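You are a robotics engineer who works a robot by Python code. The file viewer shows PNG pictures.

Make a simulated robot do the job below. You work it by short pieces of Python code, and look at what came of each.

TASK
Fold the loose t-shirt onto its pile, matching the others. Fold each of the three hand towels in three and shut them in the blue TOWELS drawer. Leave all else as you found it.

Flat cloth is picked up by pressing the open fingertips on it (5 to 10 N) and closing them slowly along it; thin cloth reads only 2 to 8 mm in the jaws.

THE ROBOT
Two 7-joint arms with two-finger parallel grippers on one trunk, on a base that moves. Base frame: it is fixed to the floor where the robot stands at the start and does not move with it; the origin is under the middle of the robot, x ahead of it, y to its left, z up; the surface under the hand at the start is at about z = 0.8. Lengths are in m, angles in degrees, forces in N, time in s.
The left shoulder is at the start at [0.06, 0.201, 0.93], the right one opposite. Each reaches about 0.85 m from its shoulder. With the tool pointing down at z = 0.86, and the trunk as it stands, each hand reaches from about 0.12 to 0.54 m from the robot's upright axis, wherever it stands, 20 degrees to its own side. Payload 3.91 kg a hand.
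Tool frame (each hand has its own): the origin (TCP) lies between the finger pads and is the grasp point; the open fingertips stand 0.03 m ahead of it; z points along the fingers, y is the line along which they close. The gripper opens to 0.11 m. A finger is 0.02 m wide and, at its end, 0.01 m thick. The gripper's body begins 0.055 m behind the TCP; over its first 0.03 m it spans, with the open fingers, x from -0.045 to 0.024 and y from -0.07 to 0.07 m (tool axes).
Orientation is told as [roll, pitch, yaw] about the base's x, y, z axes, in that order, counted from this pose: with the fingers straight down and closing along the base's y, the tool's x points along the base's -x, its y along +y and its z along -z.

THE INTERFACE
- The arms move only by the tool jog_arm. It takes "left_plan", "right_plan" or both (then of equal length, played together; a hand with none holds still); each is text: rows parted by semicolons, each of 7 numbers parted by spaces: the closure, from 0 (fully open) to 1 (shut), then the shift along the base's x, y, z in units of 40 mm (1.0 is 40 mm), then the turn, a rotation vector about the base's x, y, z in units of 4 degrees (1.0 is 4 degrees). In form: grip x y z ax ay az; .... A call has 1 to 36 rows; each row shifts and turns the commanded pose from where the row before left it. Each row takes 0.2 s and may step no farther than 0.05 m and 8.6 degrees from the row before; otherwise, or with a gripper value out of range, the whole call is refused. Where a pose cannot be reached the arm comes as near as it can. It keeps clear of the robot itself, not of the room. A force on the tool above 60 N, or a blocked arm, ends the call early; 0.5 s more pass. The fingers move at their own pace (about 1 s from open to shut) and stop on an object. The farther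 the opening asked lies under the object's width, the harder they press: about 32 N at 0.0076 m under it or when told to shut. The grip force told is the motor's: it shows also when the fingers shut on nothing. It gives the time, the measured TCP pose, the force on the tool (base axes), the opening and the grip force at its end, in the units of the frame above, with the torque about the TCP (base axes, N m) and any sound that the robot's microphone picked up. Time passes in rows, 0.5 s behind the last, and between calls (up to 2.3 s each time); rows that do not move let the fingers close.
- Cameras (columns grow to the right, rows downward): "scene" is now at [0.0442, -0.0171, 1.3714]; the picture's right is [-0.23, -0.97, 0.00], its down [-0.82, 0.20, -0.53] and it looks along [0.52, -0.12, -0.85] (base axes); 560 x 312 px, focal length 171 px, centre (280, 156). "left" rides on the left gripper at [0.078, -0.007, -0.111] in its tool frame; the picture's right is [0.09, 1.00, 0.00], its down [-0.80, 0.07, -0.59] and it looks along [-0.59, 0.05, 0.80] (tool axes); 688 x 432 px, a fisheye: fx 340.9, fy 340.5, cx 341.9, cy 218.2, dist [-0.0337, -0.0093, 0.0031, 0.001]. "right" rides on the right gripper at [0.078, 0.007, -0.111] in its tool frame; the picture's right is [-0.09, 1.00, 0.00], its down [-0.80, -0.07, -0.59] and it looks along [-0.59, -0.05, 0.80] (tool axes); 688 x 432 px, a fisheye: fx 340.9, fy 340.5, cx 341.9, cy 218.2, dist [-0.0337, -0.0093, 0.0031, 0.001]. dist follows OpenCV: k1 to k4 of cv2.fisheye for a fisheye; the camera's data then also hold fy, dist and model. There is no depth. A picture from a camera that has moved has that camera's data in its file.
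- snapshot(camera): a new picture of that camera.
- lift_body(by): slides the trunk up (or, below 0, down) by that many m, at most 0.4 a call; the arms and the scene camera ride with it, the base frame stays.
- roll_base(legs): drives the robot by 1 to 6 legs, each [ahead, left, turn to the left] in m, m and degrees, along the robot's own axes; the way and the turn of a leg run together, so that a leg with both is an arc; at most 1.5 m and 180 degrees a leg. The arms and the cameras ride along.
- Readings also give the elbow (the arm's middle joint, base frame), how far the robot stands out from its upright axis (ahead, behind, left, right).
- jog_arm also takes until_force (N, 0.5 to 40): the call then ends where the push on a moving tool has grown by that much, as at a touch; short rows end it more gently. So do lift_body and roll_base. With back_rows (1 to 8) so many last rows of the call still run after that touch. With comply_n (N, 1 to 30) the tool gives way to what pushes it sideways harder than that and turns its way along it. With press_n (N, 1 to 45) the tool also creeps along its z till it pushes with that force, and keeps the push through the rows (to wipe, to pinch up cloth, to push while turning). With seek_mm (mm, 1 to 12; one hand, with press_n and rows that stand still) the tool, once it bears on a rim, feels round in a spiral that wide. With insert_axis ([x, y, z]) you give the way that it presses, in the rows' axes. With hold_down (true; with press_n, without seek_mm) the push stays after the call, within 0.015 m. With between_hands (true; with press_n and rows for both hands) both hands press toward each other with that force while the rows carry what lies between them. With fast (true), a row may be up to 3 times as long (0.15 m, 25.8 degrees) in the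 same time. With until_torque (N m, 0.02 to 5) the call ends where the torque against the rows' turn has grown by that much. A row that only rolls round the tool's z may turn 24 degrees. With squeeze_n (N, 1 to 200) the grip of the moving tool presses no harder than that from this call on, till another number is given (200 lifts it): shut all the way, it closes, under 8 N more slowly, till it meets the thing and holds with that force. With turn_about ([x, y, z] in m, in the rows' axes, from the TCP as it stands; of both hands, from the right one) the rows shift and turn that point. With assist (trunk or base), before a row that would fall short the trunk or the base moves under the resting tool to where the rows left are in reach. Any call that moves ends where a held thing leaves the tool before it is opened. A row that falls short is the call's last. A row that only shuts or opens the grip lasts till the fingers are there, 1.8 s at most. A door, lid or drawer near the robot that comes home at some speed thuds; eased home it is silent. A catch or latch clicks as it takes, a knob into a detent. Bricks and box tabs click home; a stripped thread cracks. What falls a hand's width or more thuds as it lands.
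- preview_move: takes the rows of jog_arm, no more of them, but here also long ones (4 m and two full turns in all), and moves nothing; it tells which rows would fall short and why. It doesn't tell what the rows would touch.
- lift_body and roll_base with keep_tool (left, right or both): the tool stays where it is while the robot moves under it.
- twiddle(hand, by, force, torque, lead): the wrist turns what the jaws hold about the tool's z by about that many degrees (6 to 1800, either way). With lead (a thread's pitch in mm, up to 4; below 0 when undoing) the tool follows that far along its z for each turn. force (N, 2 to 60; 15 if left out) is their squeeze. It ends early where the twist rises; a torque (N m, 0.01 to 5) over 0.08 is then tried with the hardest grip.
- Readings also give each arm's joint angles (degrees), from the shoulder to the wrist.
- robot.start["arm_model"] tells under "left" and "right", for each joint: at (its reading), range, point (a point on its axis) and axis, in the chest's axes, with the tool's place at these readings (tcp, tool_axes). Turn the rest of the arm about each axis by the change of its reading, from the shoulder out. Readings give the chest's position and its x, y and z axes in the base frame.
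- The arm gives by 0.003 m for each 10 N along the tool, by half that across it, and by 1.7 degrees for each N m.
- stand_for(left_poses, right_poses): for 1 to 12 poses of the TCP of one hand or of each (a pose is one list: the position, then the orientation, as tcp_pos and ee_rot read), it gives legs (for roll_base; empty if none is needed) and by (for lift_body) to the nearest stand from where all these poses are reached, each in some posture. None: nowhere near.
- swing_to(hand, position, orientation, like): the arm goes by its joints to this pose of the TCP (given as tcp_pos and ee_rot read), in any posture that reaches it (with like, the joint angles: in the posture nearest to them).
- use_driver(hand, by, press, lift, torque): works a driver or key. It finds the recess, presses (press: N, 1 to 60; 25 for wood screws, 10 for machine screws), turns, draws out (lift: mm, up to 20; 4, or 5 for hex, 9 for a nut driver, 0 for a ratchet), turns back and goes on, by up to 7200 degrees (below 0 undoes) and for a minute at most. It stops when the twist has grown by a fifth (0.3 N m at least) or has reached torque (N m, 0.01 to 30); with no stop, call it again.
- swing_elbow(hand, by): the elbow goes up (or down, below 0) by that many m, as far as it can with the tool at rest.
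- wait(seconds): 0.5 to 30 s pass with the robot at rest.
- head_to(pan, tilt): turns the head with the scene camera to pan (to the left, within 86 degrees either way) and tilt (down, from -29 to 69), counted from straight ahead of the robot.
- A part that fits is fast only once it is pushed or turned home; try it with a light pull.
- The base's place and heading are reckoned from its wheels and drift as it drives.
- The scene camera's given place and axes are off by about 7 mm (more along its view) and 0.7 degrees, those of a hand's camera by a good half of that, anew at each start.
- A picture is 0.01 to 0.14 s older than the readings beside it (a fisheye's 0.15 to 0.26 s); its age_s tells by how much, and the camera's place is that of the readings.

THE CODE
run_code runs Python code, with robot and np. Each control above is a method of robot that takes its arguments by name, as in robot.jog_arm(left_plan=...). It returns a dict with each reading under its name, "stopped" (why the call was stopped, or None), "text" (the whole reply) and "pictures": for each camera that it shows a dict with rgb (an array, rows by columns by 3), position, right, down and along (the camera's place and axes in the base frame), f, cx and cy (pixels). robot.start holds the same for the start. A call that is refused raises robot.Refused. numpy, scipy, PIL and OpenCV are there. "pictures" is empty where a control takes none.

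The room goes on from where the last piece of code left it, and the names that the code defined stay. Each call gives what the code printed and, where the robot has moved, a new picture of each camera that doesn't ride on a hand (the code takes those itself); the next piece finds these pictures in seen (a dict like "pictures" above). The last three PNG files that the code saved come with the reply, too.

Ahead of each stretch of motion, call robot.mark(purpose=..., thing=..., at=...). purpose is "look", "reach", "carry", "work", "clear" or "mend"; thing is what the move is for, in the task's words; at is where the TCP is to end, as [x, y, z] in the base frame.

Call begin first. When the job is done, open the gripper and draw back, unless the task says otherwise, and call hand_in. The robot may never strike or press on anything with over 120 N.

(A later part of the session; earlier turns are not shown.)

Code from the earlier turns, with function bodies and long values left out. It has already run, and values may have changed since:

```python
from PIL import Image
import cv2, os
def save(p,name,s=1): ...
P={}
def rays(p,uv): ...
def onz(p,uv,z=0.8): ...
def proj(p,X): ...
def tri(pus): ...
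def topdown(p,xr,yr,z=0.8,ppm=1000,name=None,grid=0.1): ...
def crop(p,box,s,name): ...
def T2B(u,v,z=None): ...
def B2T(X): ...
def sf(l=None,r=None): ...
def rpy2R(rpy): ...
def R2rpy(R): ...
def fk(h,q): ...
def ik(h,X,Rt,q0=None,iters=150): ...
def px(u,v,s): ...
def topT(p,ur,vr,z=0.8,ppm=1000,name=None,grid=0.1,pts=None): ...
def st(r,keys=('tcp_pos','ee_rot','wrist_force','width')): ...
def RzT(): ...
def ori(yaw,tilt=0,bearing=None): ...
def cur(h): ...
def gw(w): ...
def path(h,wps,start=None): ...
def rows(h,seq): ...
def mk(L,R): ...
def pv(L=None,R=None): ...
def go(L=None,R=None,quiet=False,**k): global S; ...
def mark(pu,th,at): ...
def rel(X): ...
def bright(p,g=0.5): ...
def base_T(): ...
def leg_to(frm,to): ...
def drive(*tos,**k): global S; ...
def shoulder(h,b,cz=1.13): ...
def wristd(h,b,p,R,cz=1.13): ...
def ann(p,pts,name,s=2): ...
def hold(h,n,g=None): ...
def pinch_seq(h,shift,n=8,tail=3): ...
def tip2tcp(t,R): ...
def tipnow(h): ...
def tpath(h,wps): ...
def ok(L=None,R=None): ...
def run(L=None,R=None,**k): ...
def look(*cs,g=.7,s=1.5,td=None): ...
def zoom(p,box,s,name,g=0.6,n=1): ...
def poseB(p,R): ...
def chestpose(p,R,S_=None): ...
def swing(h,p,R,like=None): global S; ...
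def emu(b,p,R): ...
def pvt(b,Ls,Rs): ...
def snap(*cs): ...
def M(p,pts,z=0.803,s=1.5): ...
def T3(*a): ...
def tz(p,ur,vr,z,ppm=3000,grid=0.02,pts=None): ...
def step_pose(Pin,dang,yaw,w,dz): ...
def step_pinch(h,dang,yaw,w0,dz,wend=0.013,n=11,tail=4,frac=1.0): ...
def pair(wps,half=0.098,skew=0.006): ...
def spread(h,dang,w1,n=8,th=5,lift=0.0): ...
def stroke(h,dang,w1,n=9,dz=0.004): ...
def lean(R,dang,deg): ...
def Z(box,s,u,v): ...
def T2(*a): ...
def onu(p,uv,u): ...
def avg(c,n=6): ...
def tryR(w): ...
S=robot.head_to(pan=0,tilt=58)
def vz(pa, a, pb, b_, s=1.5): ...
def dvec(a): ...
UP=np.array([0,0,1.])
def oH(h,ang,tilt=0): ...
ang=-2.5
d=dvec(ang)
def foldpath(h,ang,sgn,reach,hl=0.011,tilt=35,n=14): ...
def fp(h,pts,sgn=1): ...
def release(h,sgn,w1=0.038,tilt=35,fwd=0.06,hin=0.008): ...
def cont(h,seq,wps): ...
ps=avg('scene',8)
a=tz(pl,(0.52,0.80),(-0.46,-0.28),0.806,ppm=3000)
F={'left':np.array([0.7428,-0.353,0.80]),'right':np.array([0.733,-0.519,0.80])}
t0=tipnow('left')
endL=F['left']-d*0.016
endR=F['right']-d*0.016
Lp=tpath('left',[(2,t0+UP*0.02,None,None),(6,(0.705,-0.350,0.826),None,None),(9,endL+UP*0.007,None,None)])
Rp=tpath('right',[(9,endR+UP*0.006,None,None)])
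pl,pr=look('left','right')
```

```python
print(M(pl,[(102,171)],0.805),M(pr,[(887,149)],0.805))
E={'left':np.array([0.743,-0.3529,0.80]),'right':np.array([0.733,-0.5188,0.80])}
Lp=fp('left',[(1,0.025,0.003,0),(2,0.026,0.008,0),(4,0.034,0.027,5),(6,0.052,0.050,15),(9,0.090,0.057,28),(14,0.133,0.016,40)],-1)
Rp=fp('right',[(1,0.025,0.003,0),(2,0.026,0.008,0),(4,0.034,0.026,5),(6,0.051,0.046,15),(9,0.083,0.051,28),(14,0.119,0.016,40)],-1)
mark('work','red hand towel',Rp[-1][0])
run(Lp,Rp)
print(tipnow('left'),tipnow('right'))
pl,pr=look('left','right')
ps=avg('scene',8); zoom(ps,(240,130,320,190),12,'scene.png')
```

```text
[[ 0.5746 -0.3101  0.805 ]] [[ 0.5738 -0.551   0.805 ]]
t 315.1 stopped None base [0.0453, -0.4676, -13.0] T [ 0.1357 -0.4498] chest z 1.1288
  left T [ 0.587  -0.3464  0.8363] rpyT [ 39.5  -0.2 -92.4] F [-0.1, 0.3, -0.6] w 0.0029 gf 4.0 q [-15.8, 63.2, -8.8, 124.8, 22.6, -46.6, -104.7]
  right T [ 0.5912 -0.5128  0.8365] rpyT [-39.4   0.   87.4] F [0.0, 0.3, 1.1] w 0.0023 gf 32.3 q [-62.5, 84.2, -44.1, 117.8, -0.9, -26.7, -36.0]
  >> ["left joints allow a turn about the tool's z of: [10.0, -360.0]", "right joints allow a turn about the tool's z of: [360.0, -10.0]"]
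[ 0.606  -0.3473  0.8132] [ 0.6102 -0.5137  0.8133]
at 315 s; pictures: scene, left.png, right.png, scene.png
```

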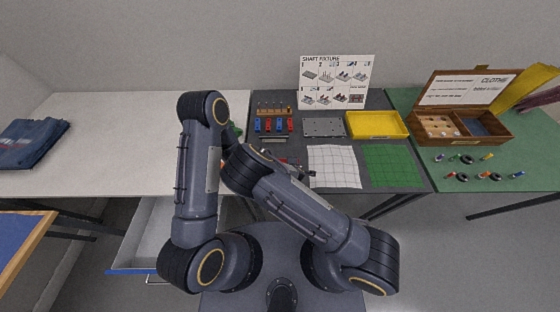

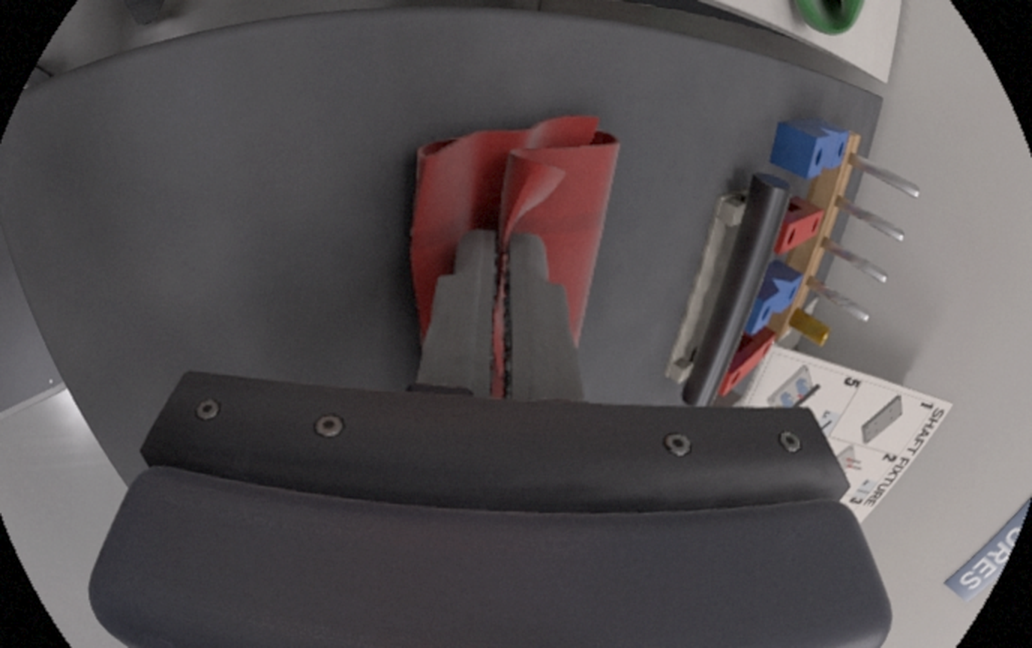

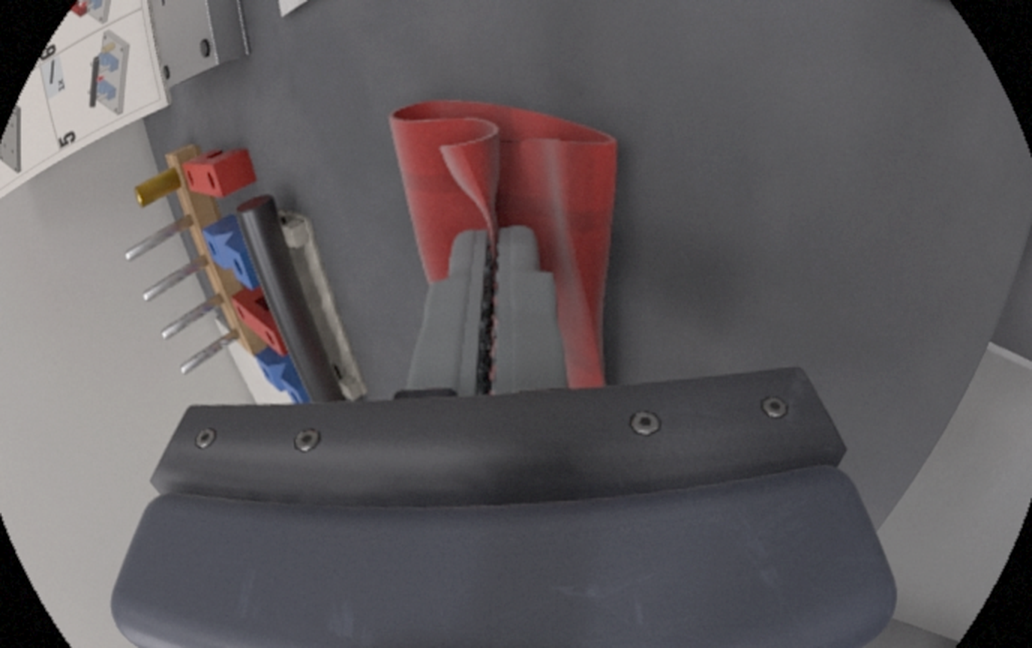

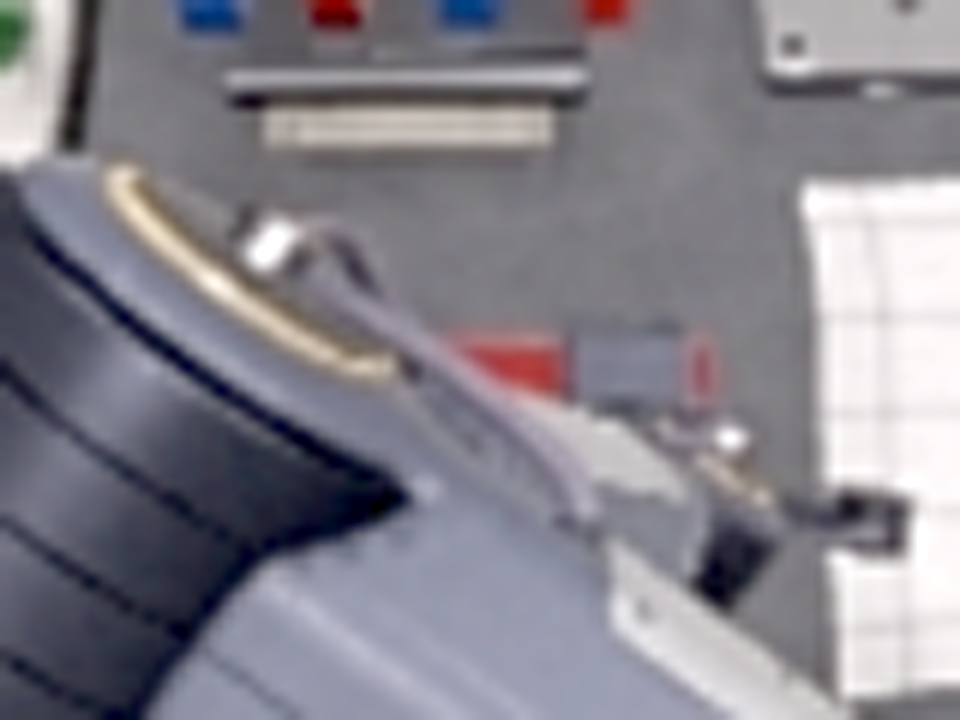

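```python
print('L',M(pl,[(618,145),(598,270),(418,152),(412,250)],0.806)); print('R',M(pr,[(391,117),(425,270),(616,143),(606,300)],0.806))
def release(h,sgn,w1=0.038,tilt=35,fwd=0.06,z0=0.8095,z1=0.8115,t1=16):
    dd=dvec(ang)*sgn; t0=tipnow(h); w0=S[h+'_width']
    ax=lambda t: dd*np.cos(np.radians(t))-UP*np.sin(np.radians(t))
    Pin=t0+ax(tilt)*w0/2; out=[]
    zin=max(Pin[2],z0)
    for i in range(1,6):
        wc=w0+(w1-w0)*min(1,i/3); wa=w0+(w1-w0)*min(1,i/4); R=oH(h,ang,-sgn*tilt)
        Pi=Pin.copy(); Pi[2]=Pin[2]+(zin-Pin[2])*min(1,i/2)
        out.append((tip2tcp(Pi-ax(tilt)*wa/2,R),R,gw(wc)))
    for i in range(1,7):
        t=tilt-(tilt-t1)*i/6; R=oH(h,ang,-sgn*t); Pj=Pi+dd*fwd*i/6+UP*(z1-zin)*min(1,i/2)
        out.append((tip2tcp(Pj-ax(t)*w1/2,R),R,gw(w1)))
    return out
pp={}
for h,ve in (('left',-0.315),('right',-0.548)):
    s=release(h,-1,tilt=40,fwd=0.075,z0=0.816,z1=0.820,t1=10)
    ya=-92.5 if h=='left' else 87.5
    pp[h]=cont(h,s,[(5,(0.56,(ve+s[-1][0][1])/2,0.87),ori(ya*0.66-0.8,0),None),(14,(0.612,ve,0.88),ori(-1.5,0),gw(0.042))])
pv(pp['left'],pp['right'])
mark('clear','red hand towel',pp['right'][-1][0])
run(pp['left'],pp['right'])
pl,pr=look('left','right')
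ps=avg('scene',8); zoom(ps,(240,130,320,190),12,'scene.png')
```

```text
L [[ 0.6668 -0.319   0.806 ]
 [ 0.6669 -0.375   0.806 ]
 [ 0.5826 -0.3083  0.806 ]
 [ 0.5796 -0.3377  0.806 ]]
R [[ 0.6621 -0.5574  0.806 ]
 [ 0.6619 -0.4927  0.806 ]
 [ 0.5714 -0.5522  0.806 ]
 [ 0.5767 -0.5036  0.806 ]]
PREVIEW every row is in reach
t 320.6 stopped None base [0.0453, -0.4676, -13.0] T [ 0.1357 -0.4498] chest z 1.1292
  left T [ 0.6126 -0.3155  0.9101] rpyT [-0.1  0.3 -1.3] F [-0.5, 0.3, -0.1] w 0.0409 gf 0.1 q [-48.9, 72.3, -66.7, 100.5, 57.1, 52.0, -34.4]
  right T [ 0.6123 -0.5479  0.9103] rpyT [ 0.3  0.1 -1.7] F [-0.1, 0.5, 0.5] w 0.0412 gf 0.0 q [-36.5, 56.7, -31.9, 95.9, 11.7, 38.3, 6.4]
  >> ["left joints allow a turn about the tool's z of: [220.0, 0.0]", "right joints allow a turn about the tool's z of: [0.0, -230.0]"]
at 321 s; pictures: scene, left.png, right.png, scene.png
```

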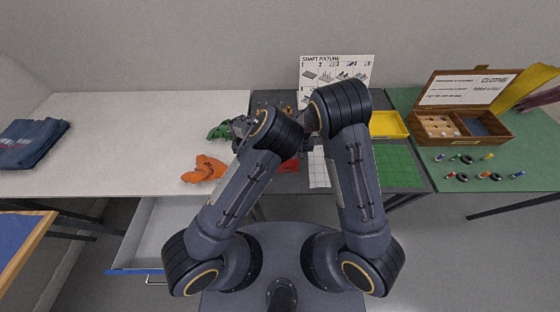

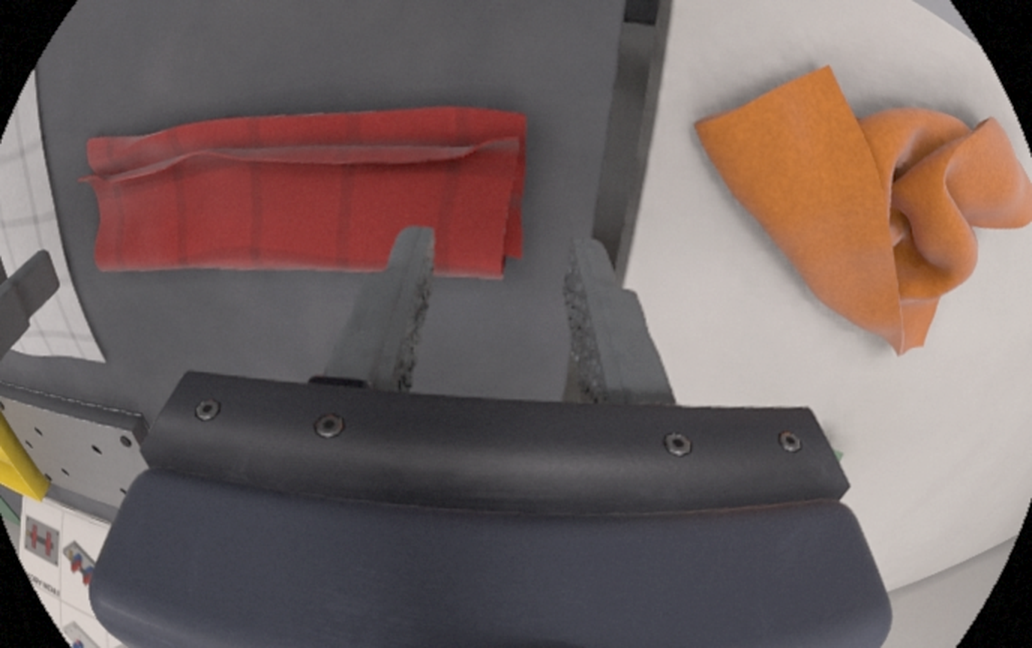

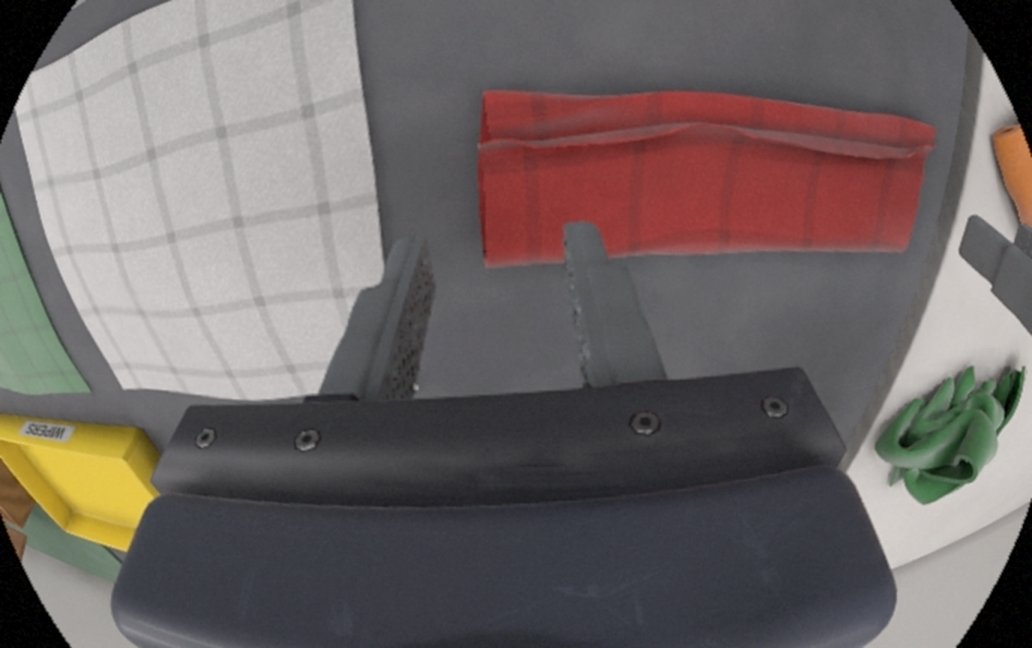

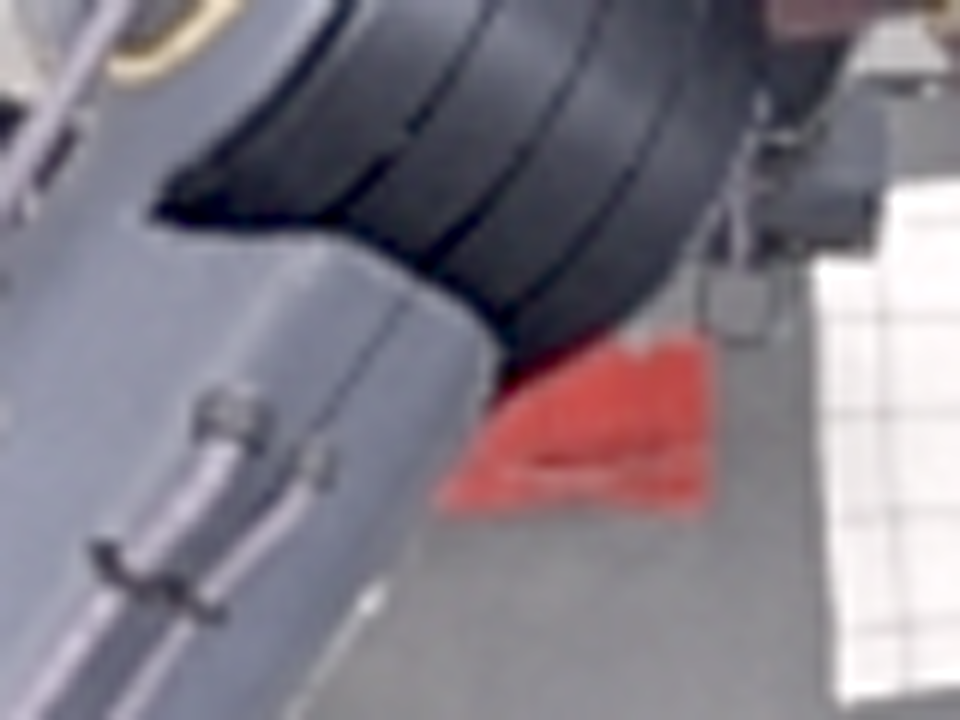

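```python
pl=avg('left',5); pr=avg('right',5); ps=avg('scene',8)
zoom(pl,(450,25,688,250),4.5,'left.png',g=0.8); zoom(pr,(560,220,688,360),7,'right.png',g=0.8)
zoom(ps,(420,40,560,200),6,'scene.png',g=0.8)
```

```text
at 321 s; pictures: left.png, right.png, scene.png
```

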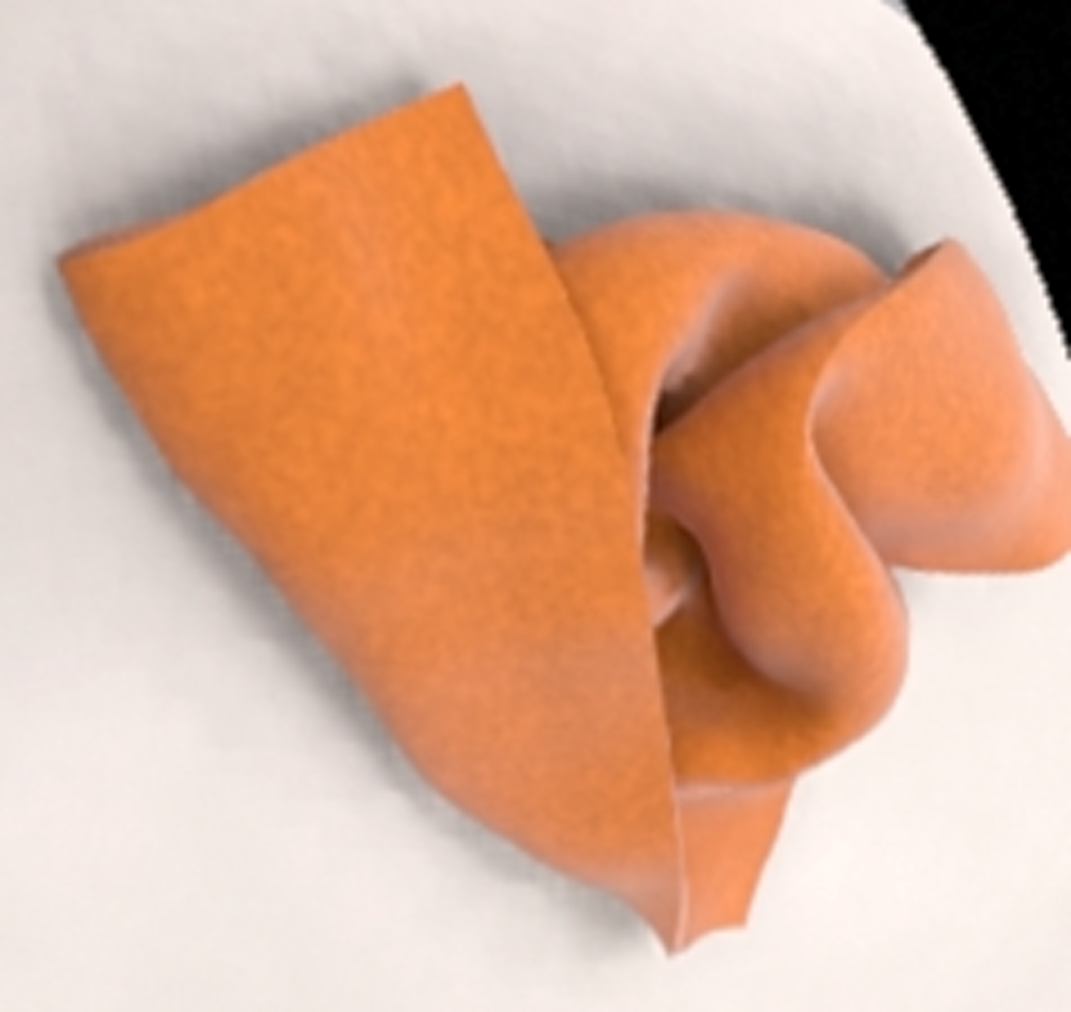

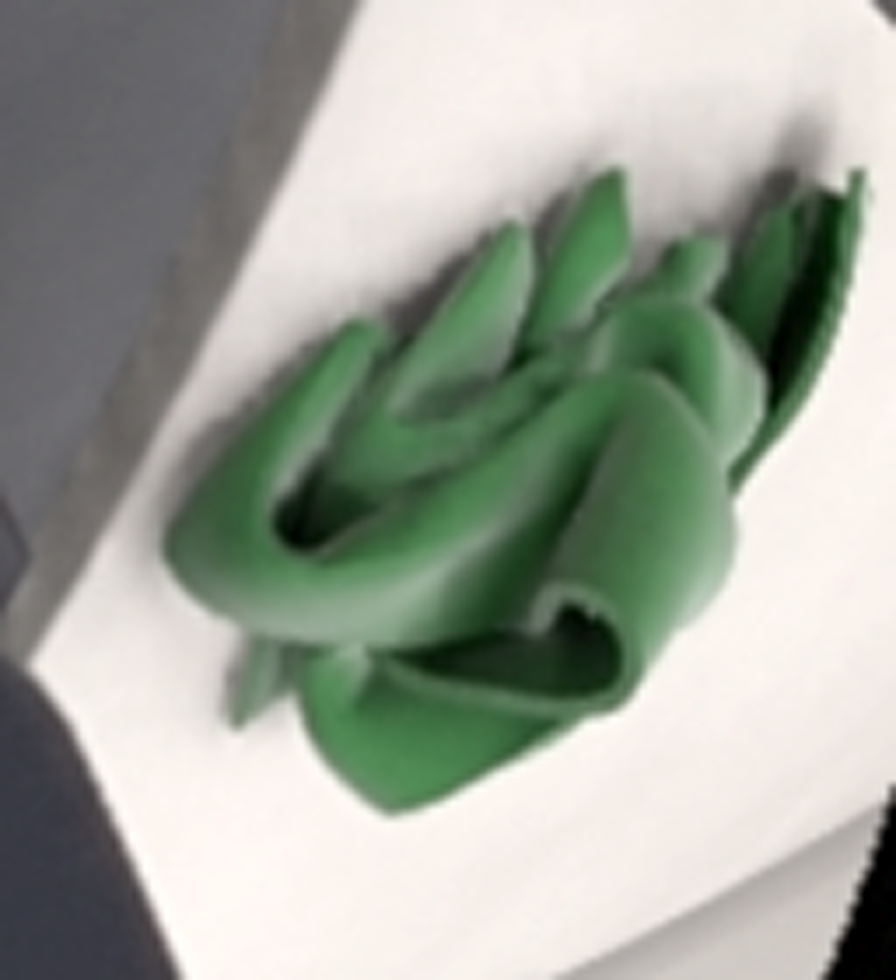

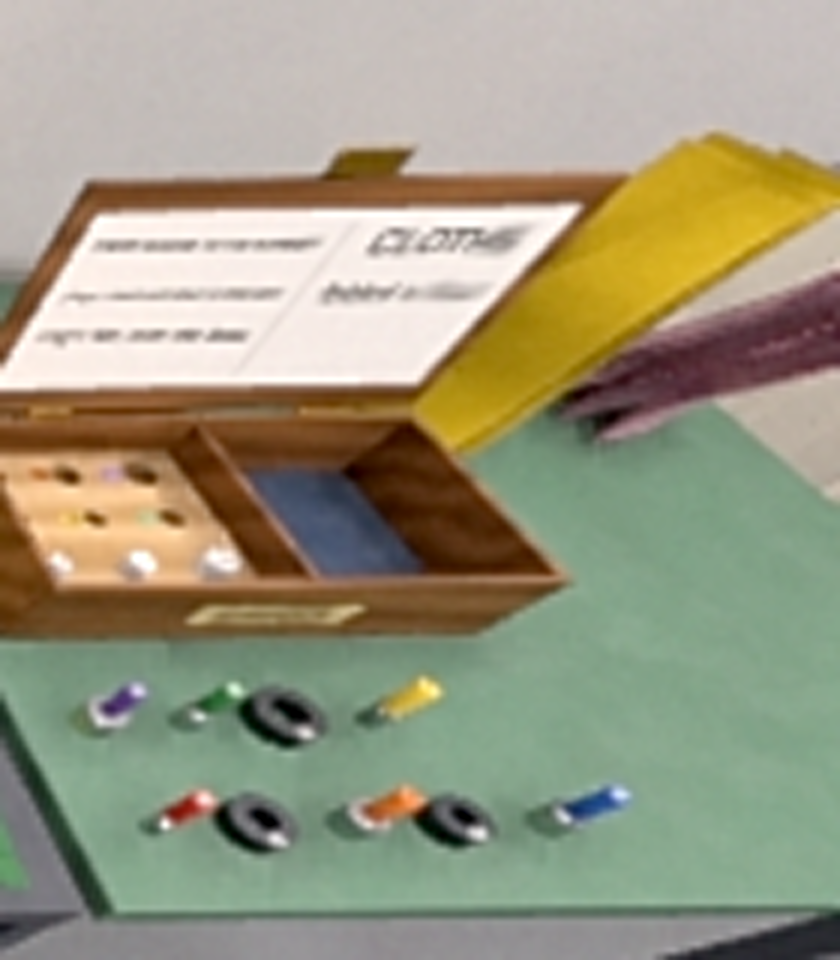

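```python
save(bright(P['s3'],.7),'a.png',2.5)
save(bright(P['right'],.7),'b.png',2)
save(bright(P['scene4'],.7),'c.png',2.5)
```

```text
at 321 s; pictures: a.png, b.png, c.png
```

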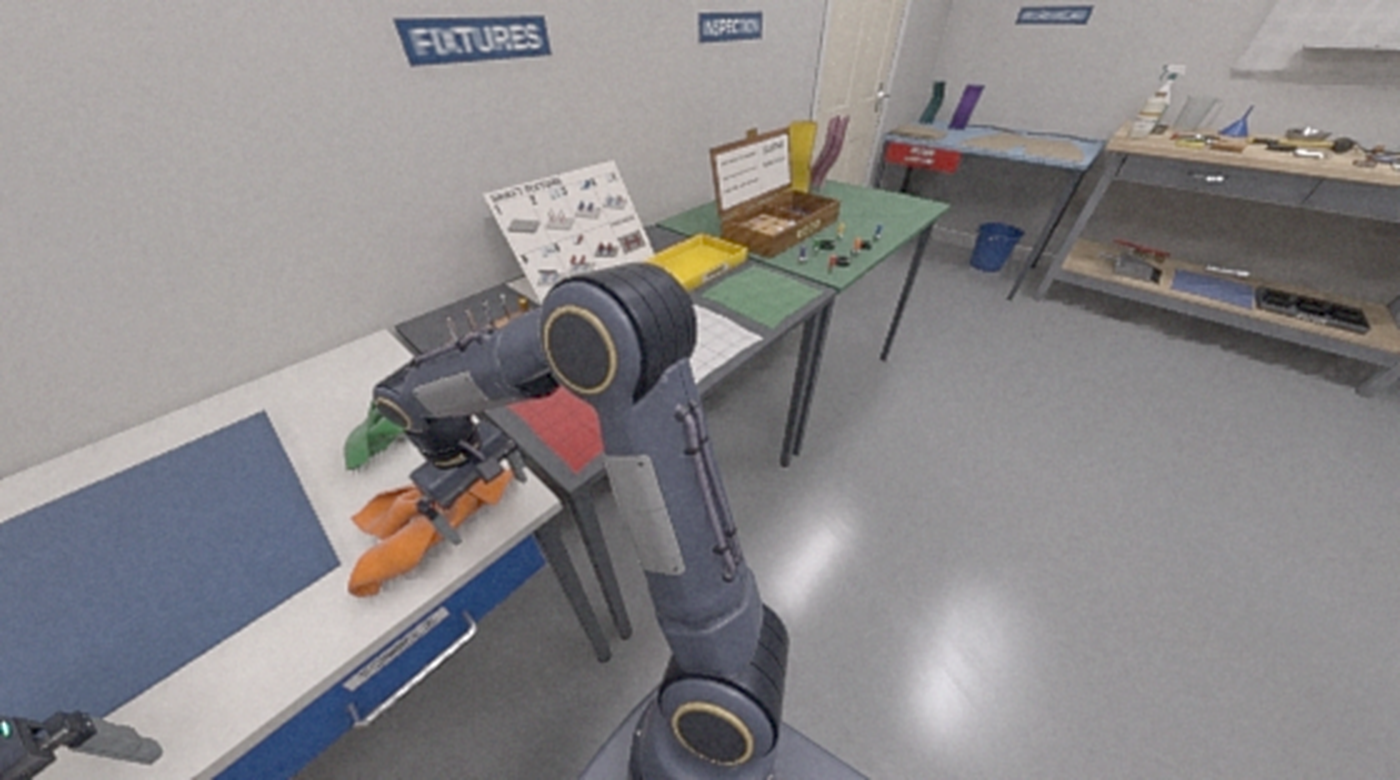

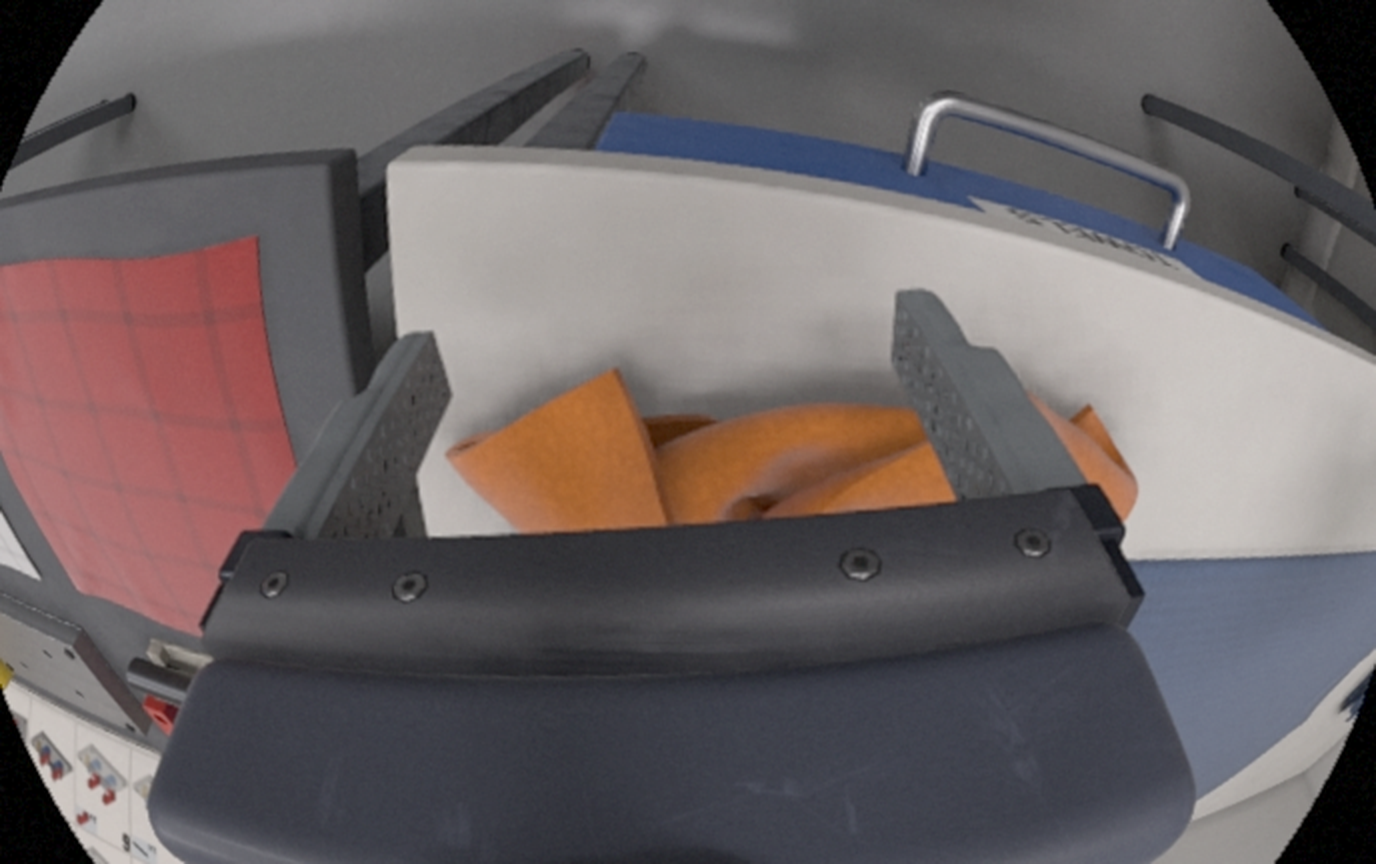

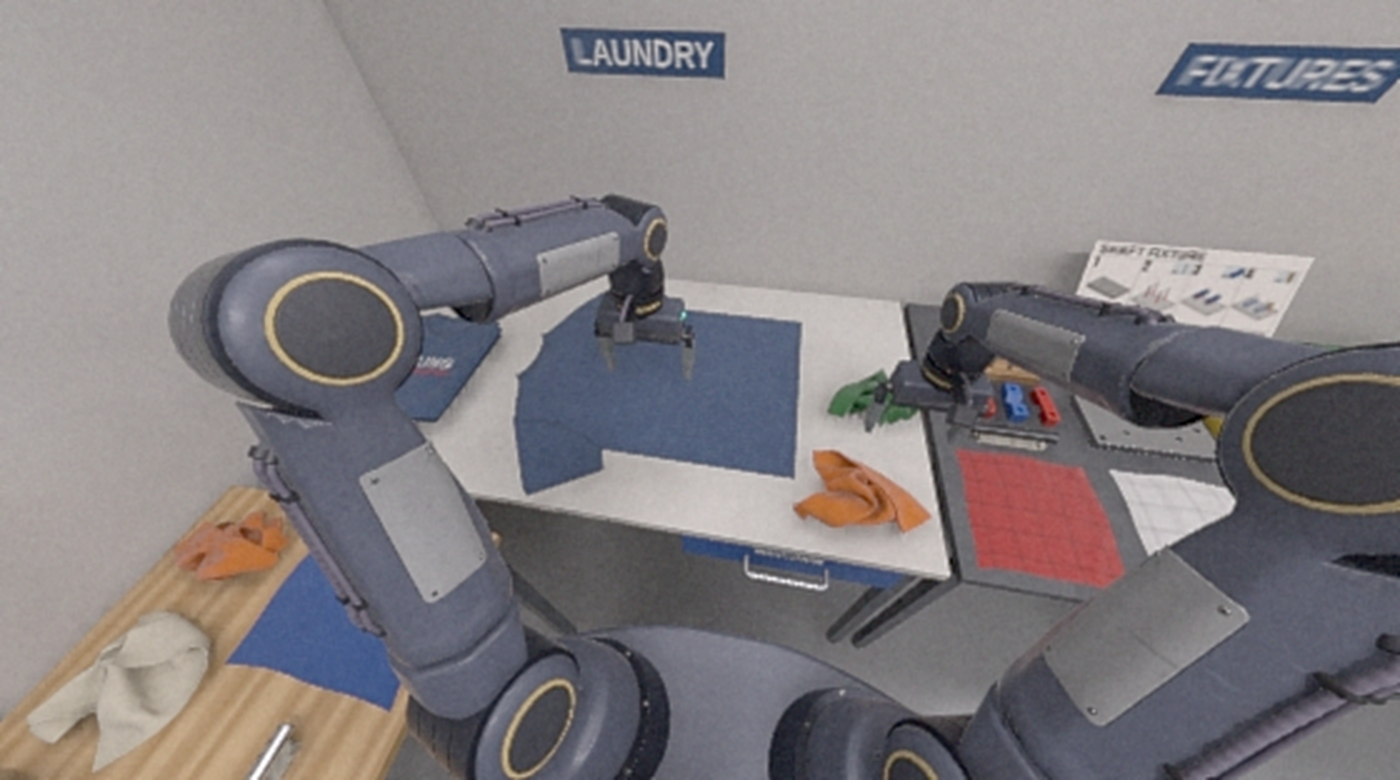

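```python
def cropat(p,X,half_m,size=420,g=0.75):
    Xb=T2B(*X); uv=proj(p,Xb)[0]; dist=np.linalg.norm(Xb-np.array(p['position'])); r=max(8,int(p['f']*half_m/dist))
    H,W=p['rgb'].shape[:2]
    if not(0<=uv[0]<W and 0<=uv[1]<H) or (Xb-np.array(p['position']))@np.array(p['along'])<0.02: return None
    im=cv2.copyMakeBorder(p['rgb'],r,r,r,r,cv2.BORDER_CONSTANT)[int(uv[1]):int(uv[1])+2*r,int(uv[0]):int(uv[0])+2*r]
    im=(255*(im/255.)**g).astype(np.uint8)
    return cv2.resize(im,(size,size),interpolation=cv2.INTER_CUBIC),r
P['lF1'],P['rF1'],P['sF1']=pl,pr,ps
ims=[]
for k,p in P.items():
    o=cropat(p,(0.87,-0.13,0.82),0.15,size=330)
    if o is not None and o[1]>25:
        im=o[0].copy(); cv2.putText(im,k+' %d'%o[1],(5,20),0,0.7,(255,0,0),2); ims.append(im)
print(len(ims))
while len(ims)%4: ims.append(np.zeros_like(ims[0]))
Image.fromarray(np.vstack([np.hstack(ims[i:i+4]) for i in range(0,len(ims),4)])).save('a.png')
```

```text
15
at 321 s; pictures: a.png
```

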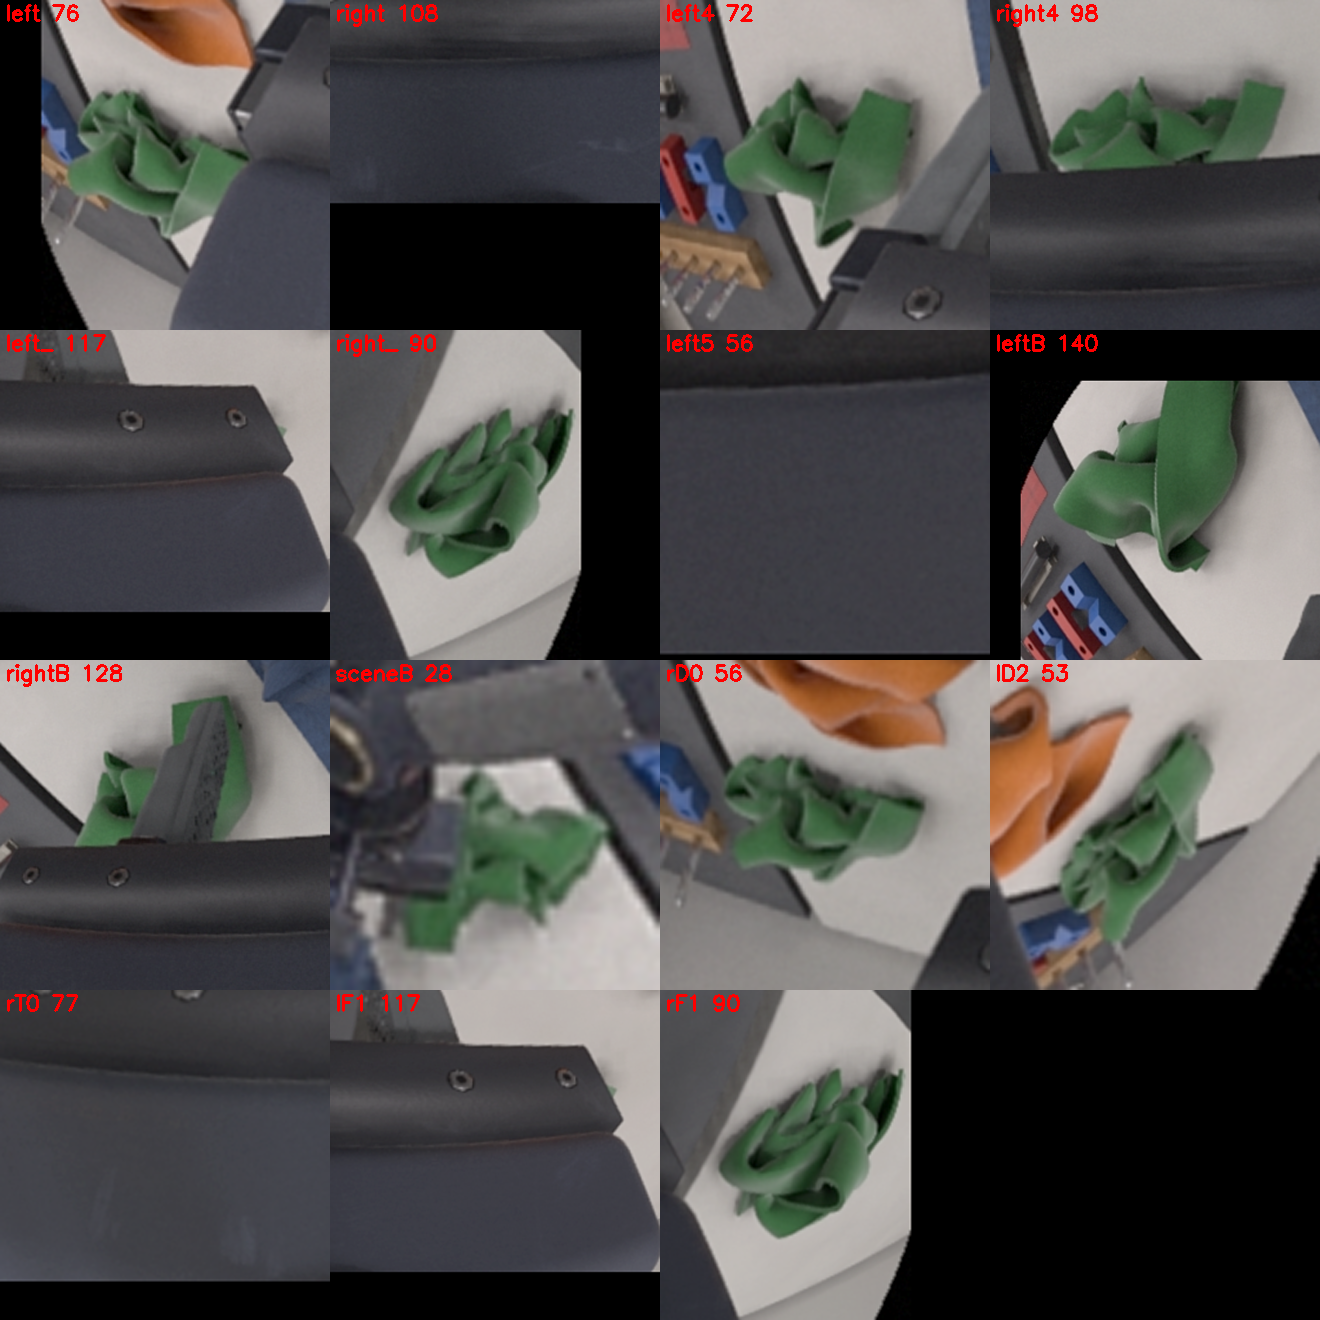

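```python
def sheet(X,half,minr,name,size=330,keys=None,cols=4):
    ims=[]
    for k,p in P.items():
        if keys and k not in keys: continue
        o=cropat(p,X,half,size=size)
        if o is not None and o[1]>minr:
            im=o[0].copy(); cv2.putText(im,k+' %d'%o[1],(5,20),0,0.7,(255,0,0),2); ims.append(im)
    while len(ims)%cols: ims.append(np.zeros_like(ims[0]))
    Image.fromarray(np.vstack([np.hstack(ims[i:i+cols]) for i in range(0,len(ims),cols)])).save(name)
sheet((0.25,1.05,0.82),0.25,25,'a.png')
zoom(P['lD0'],(520,80,688,290),6,'b.png',g=0.8)
zoom(P['s3'],(340,0,460,80),11,'c.png',g=0.9)
```

```text
at 321 s; pictures: a.png, b.png, c.png
```

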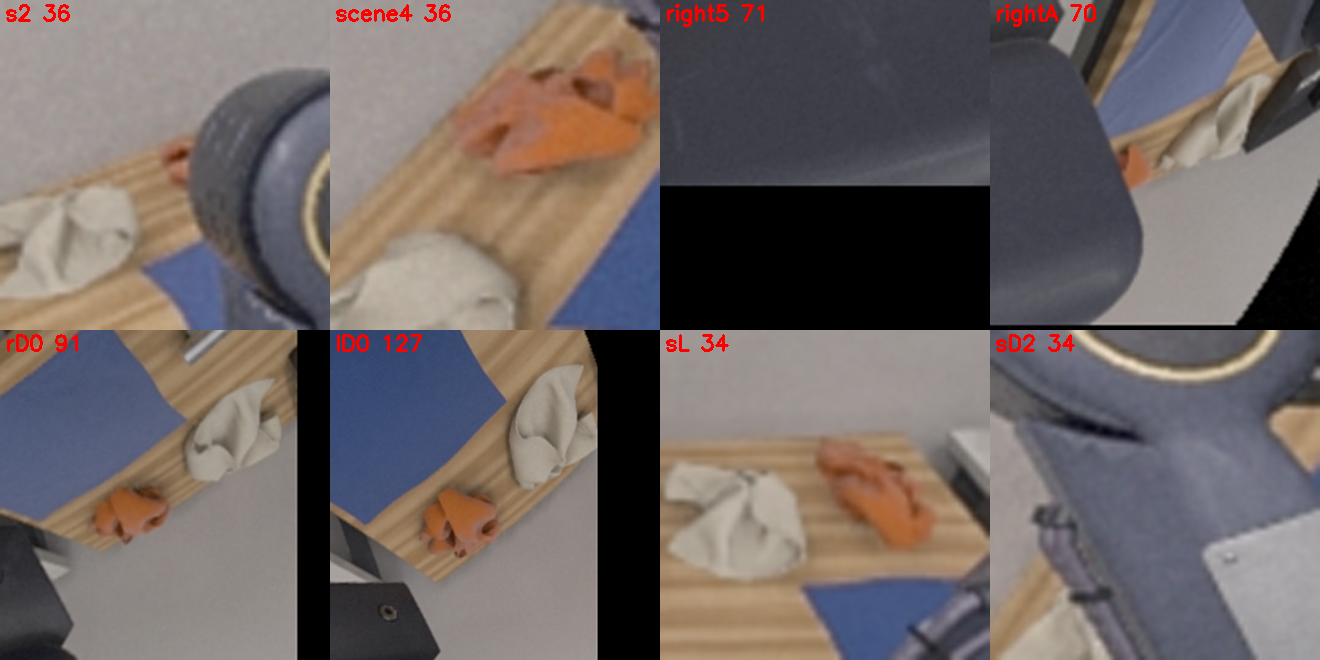

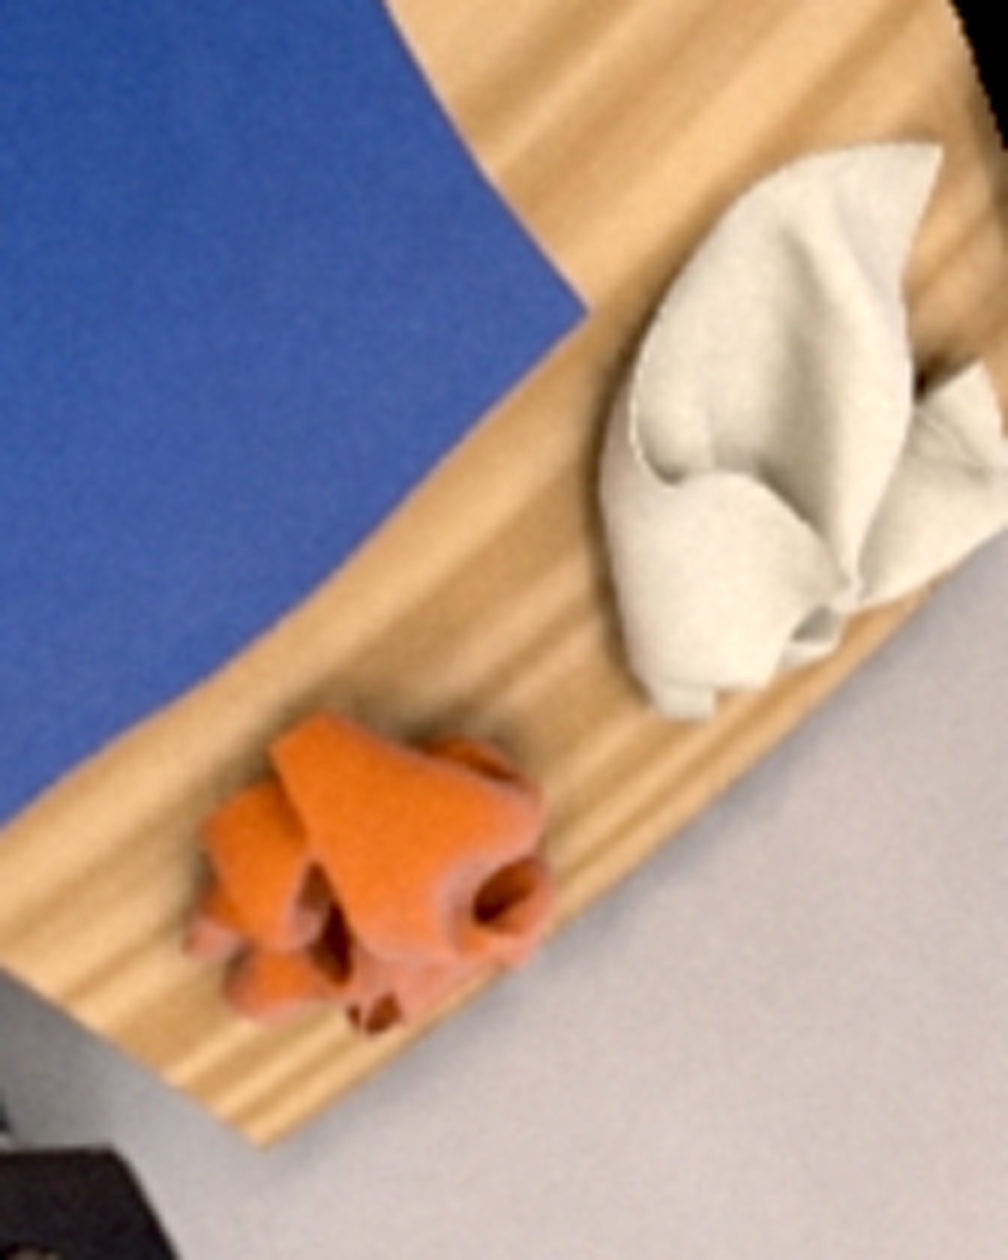

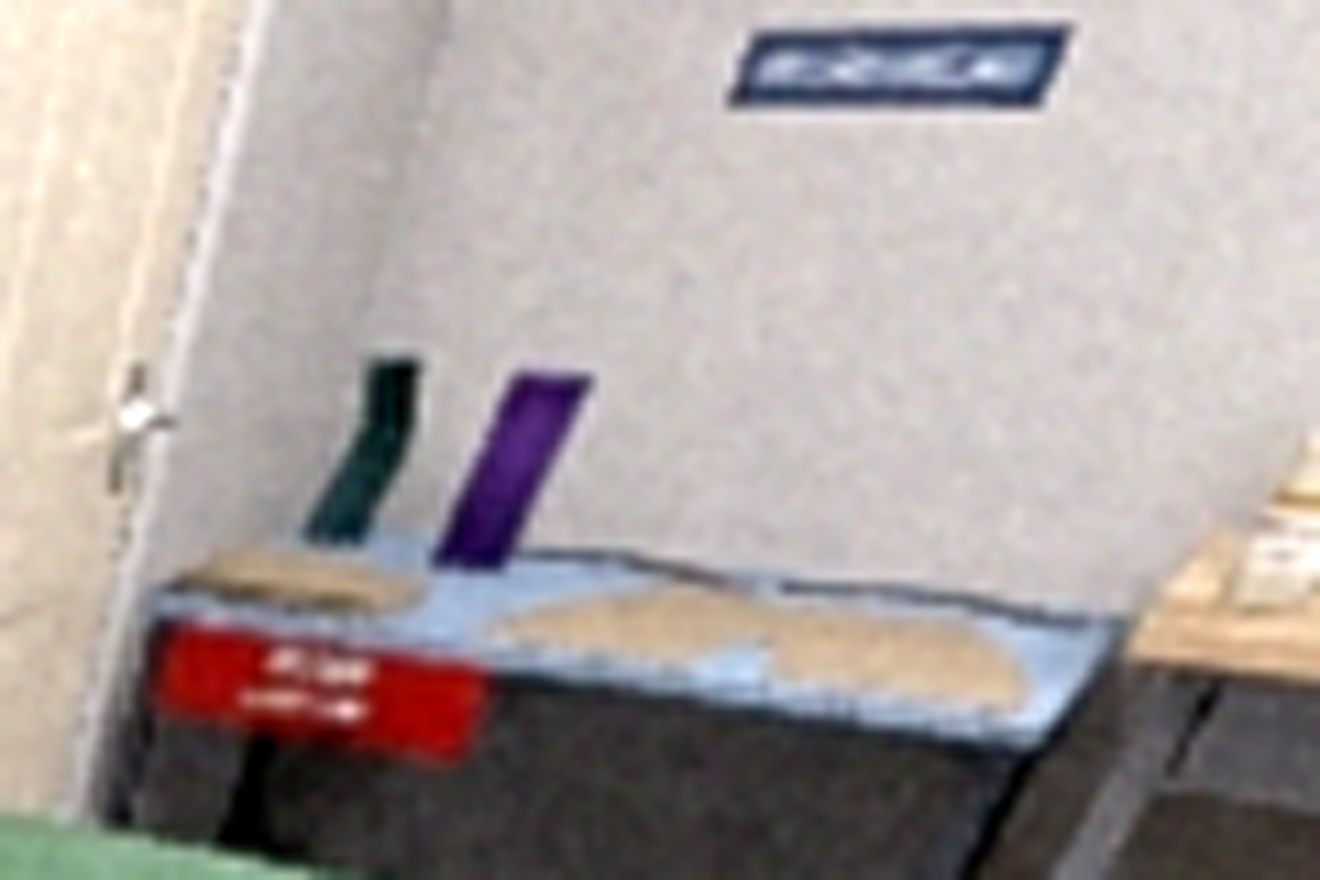

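```python
zoom(P['sD2'],(0,180,140,312),8,'a.png',g=0.8)
zoom(P['sL'],(220,160,420,280),6.5,'b.png',g=0.8)
zoom(P['s2'],(0,60,300,260),4.5,'c.png',g=0.8)
```

```text
at 321 s; pictures: a.png, b.png, c.png
```

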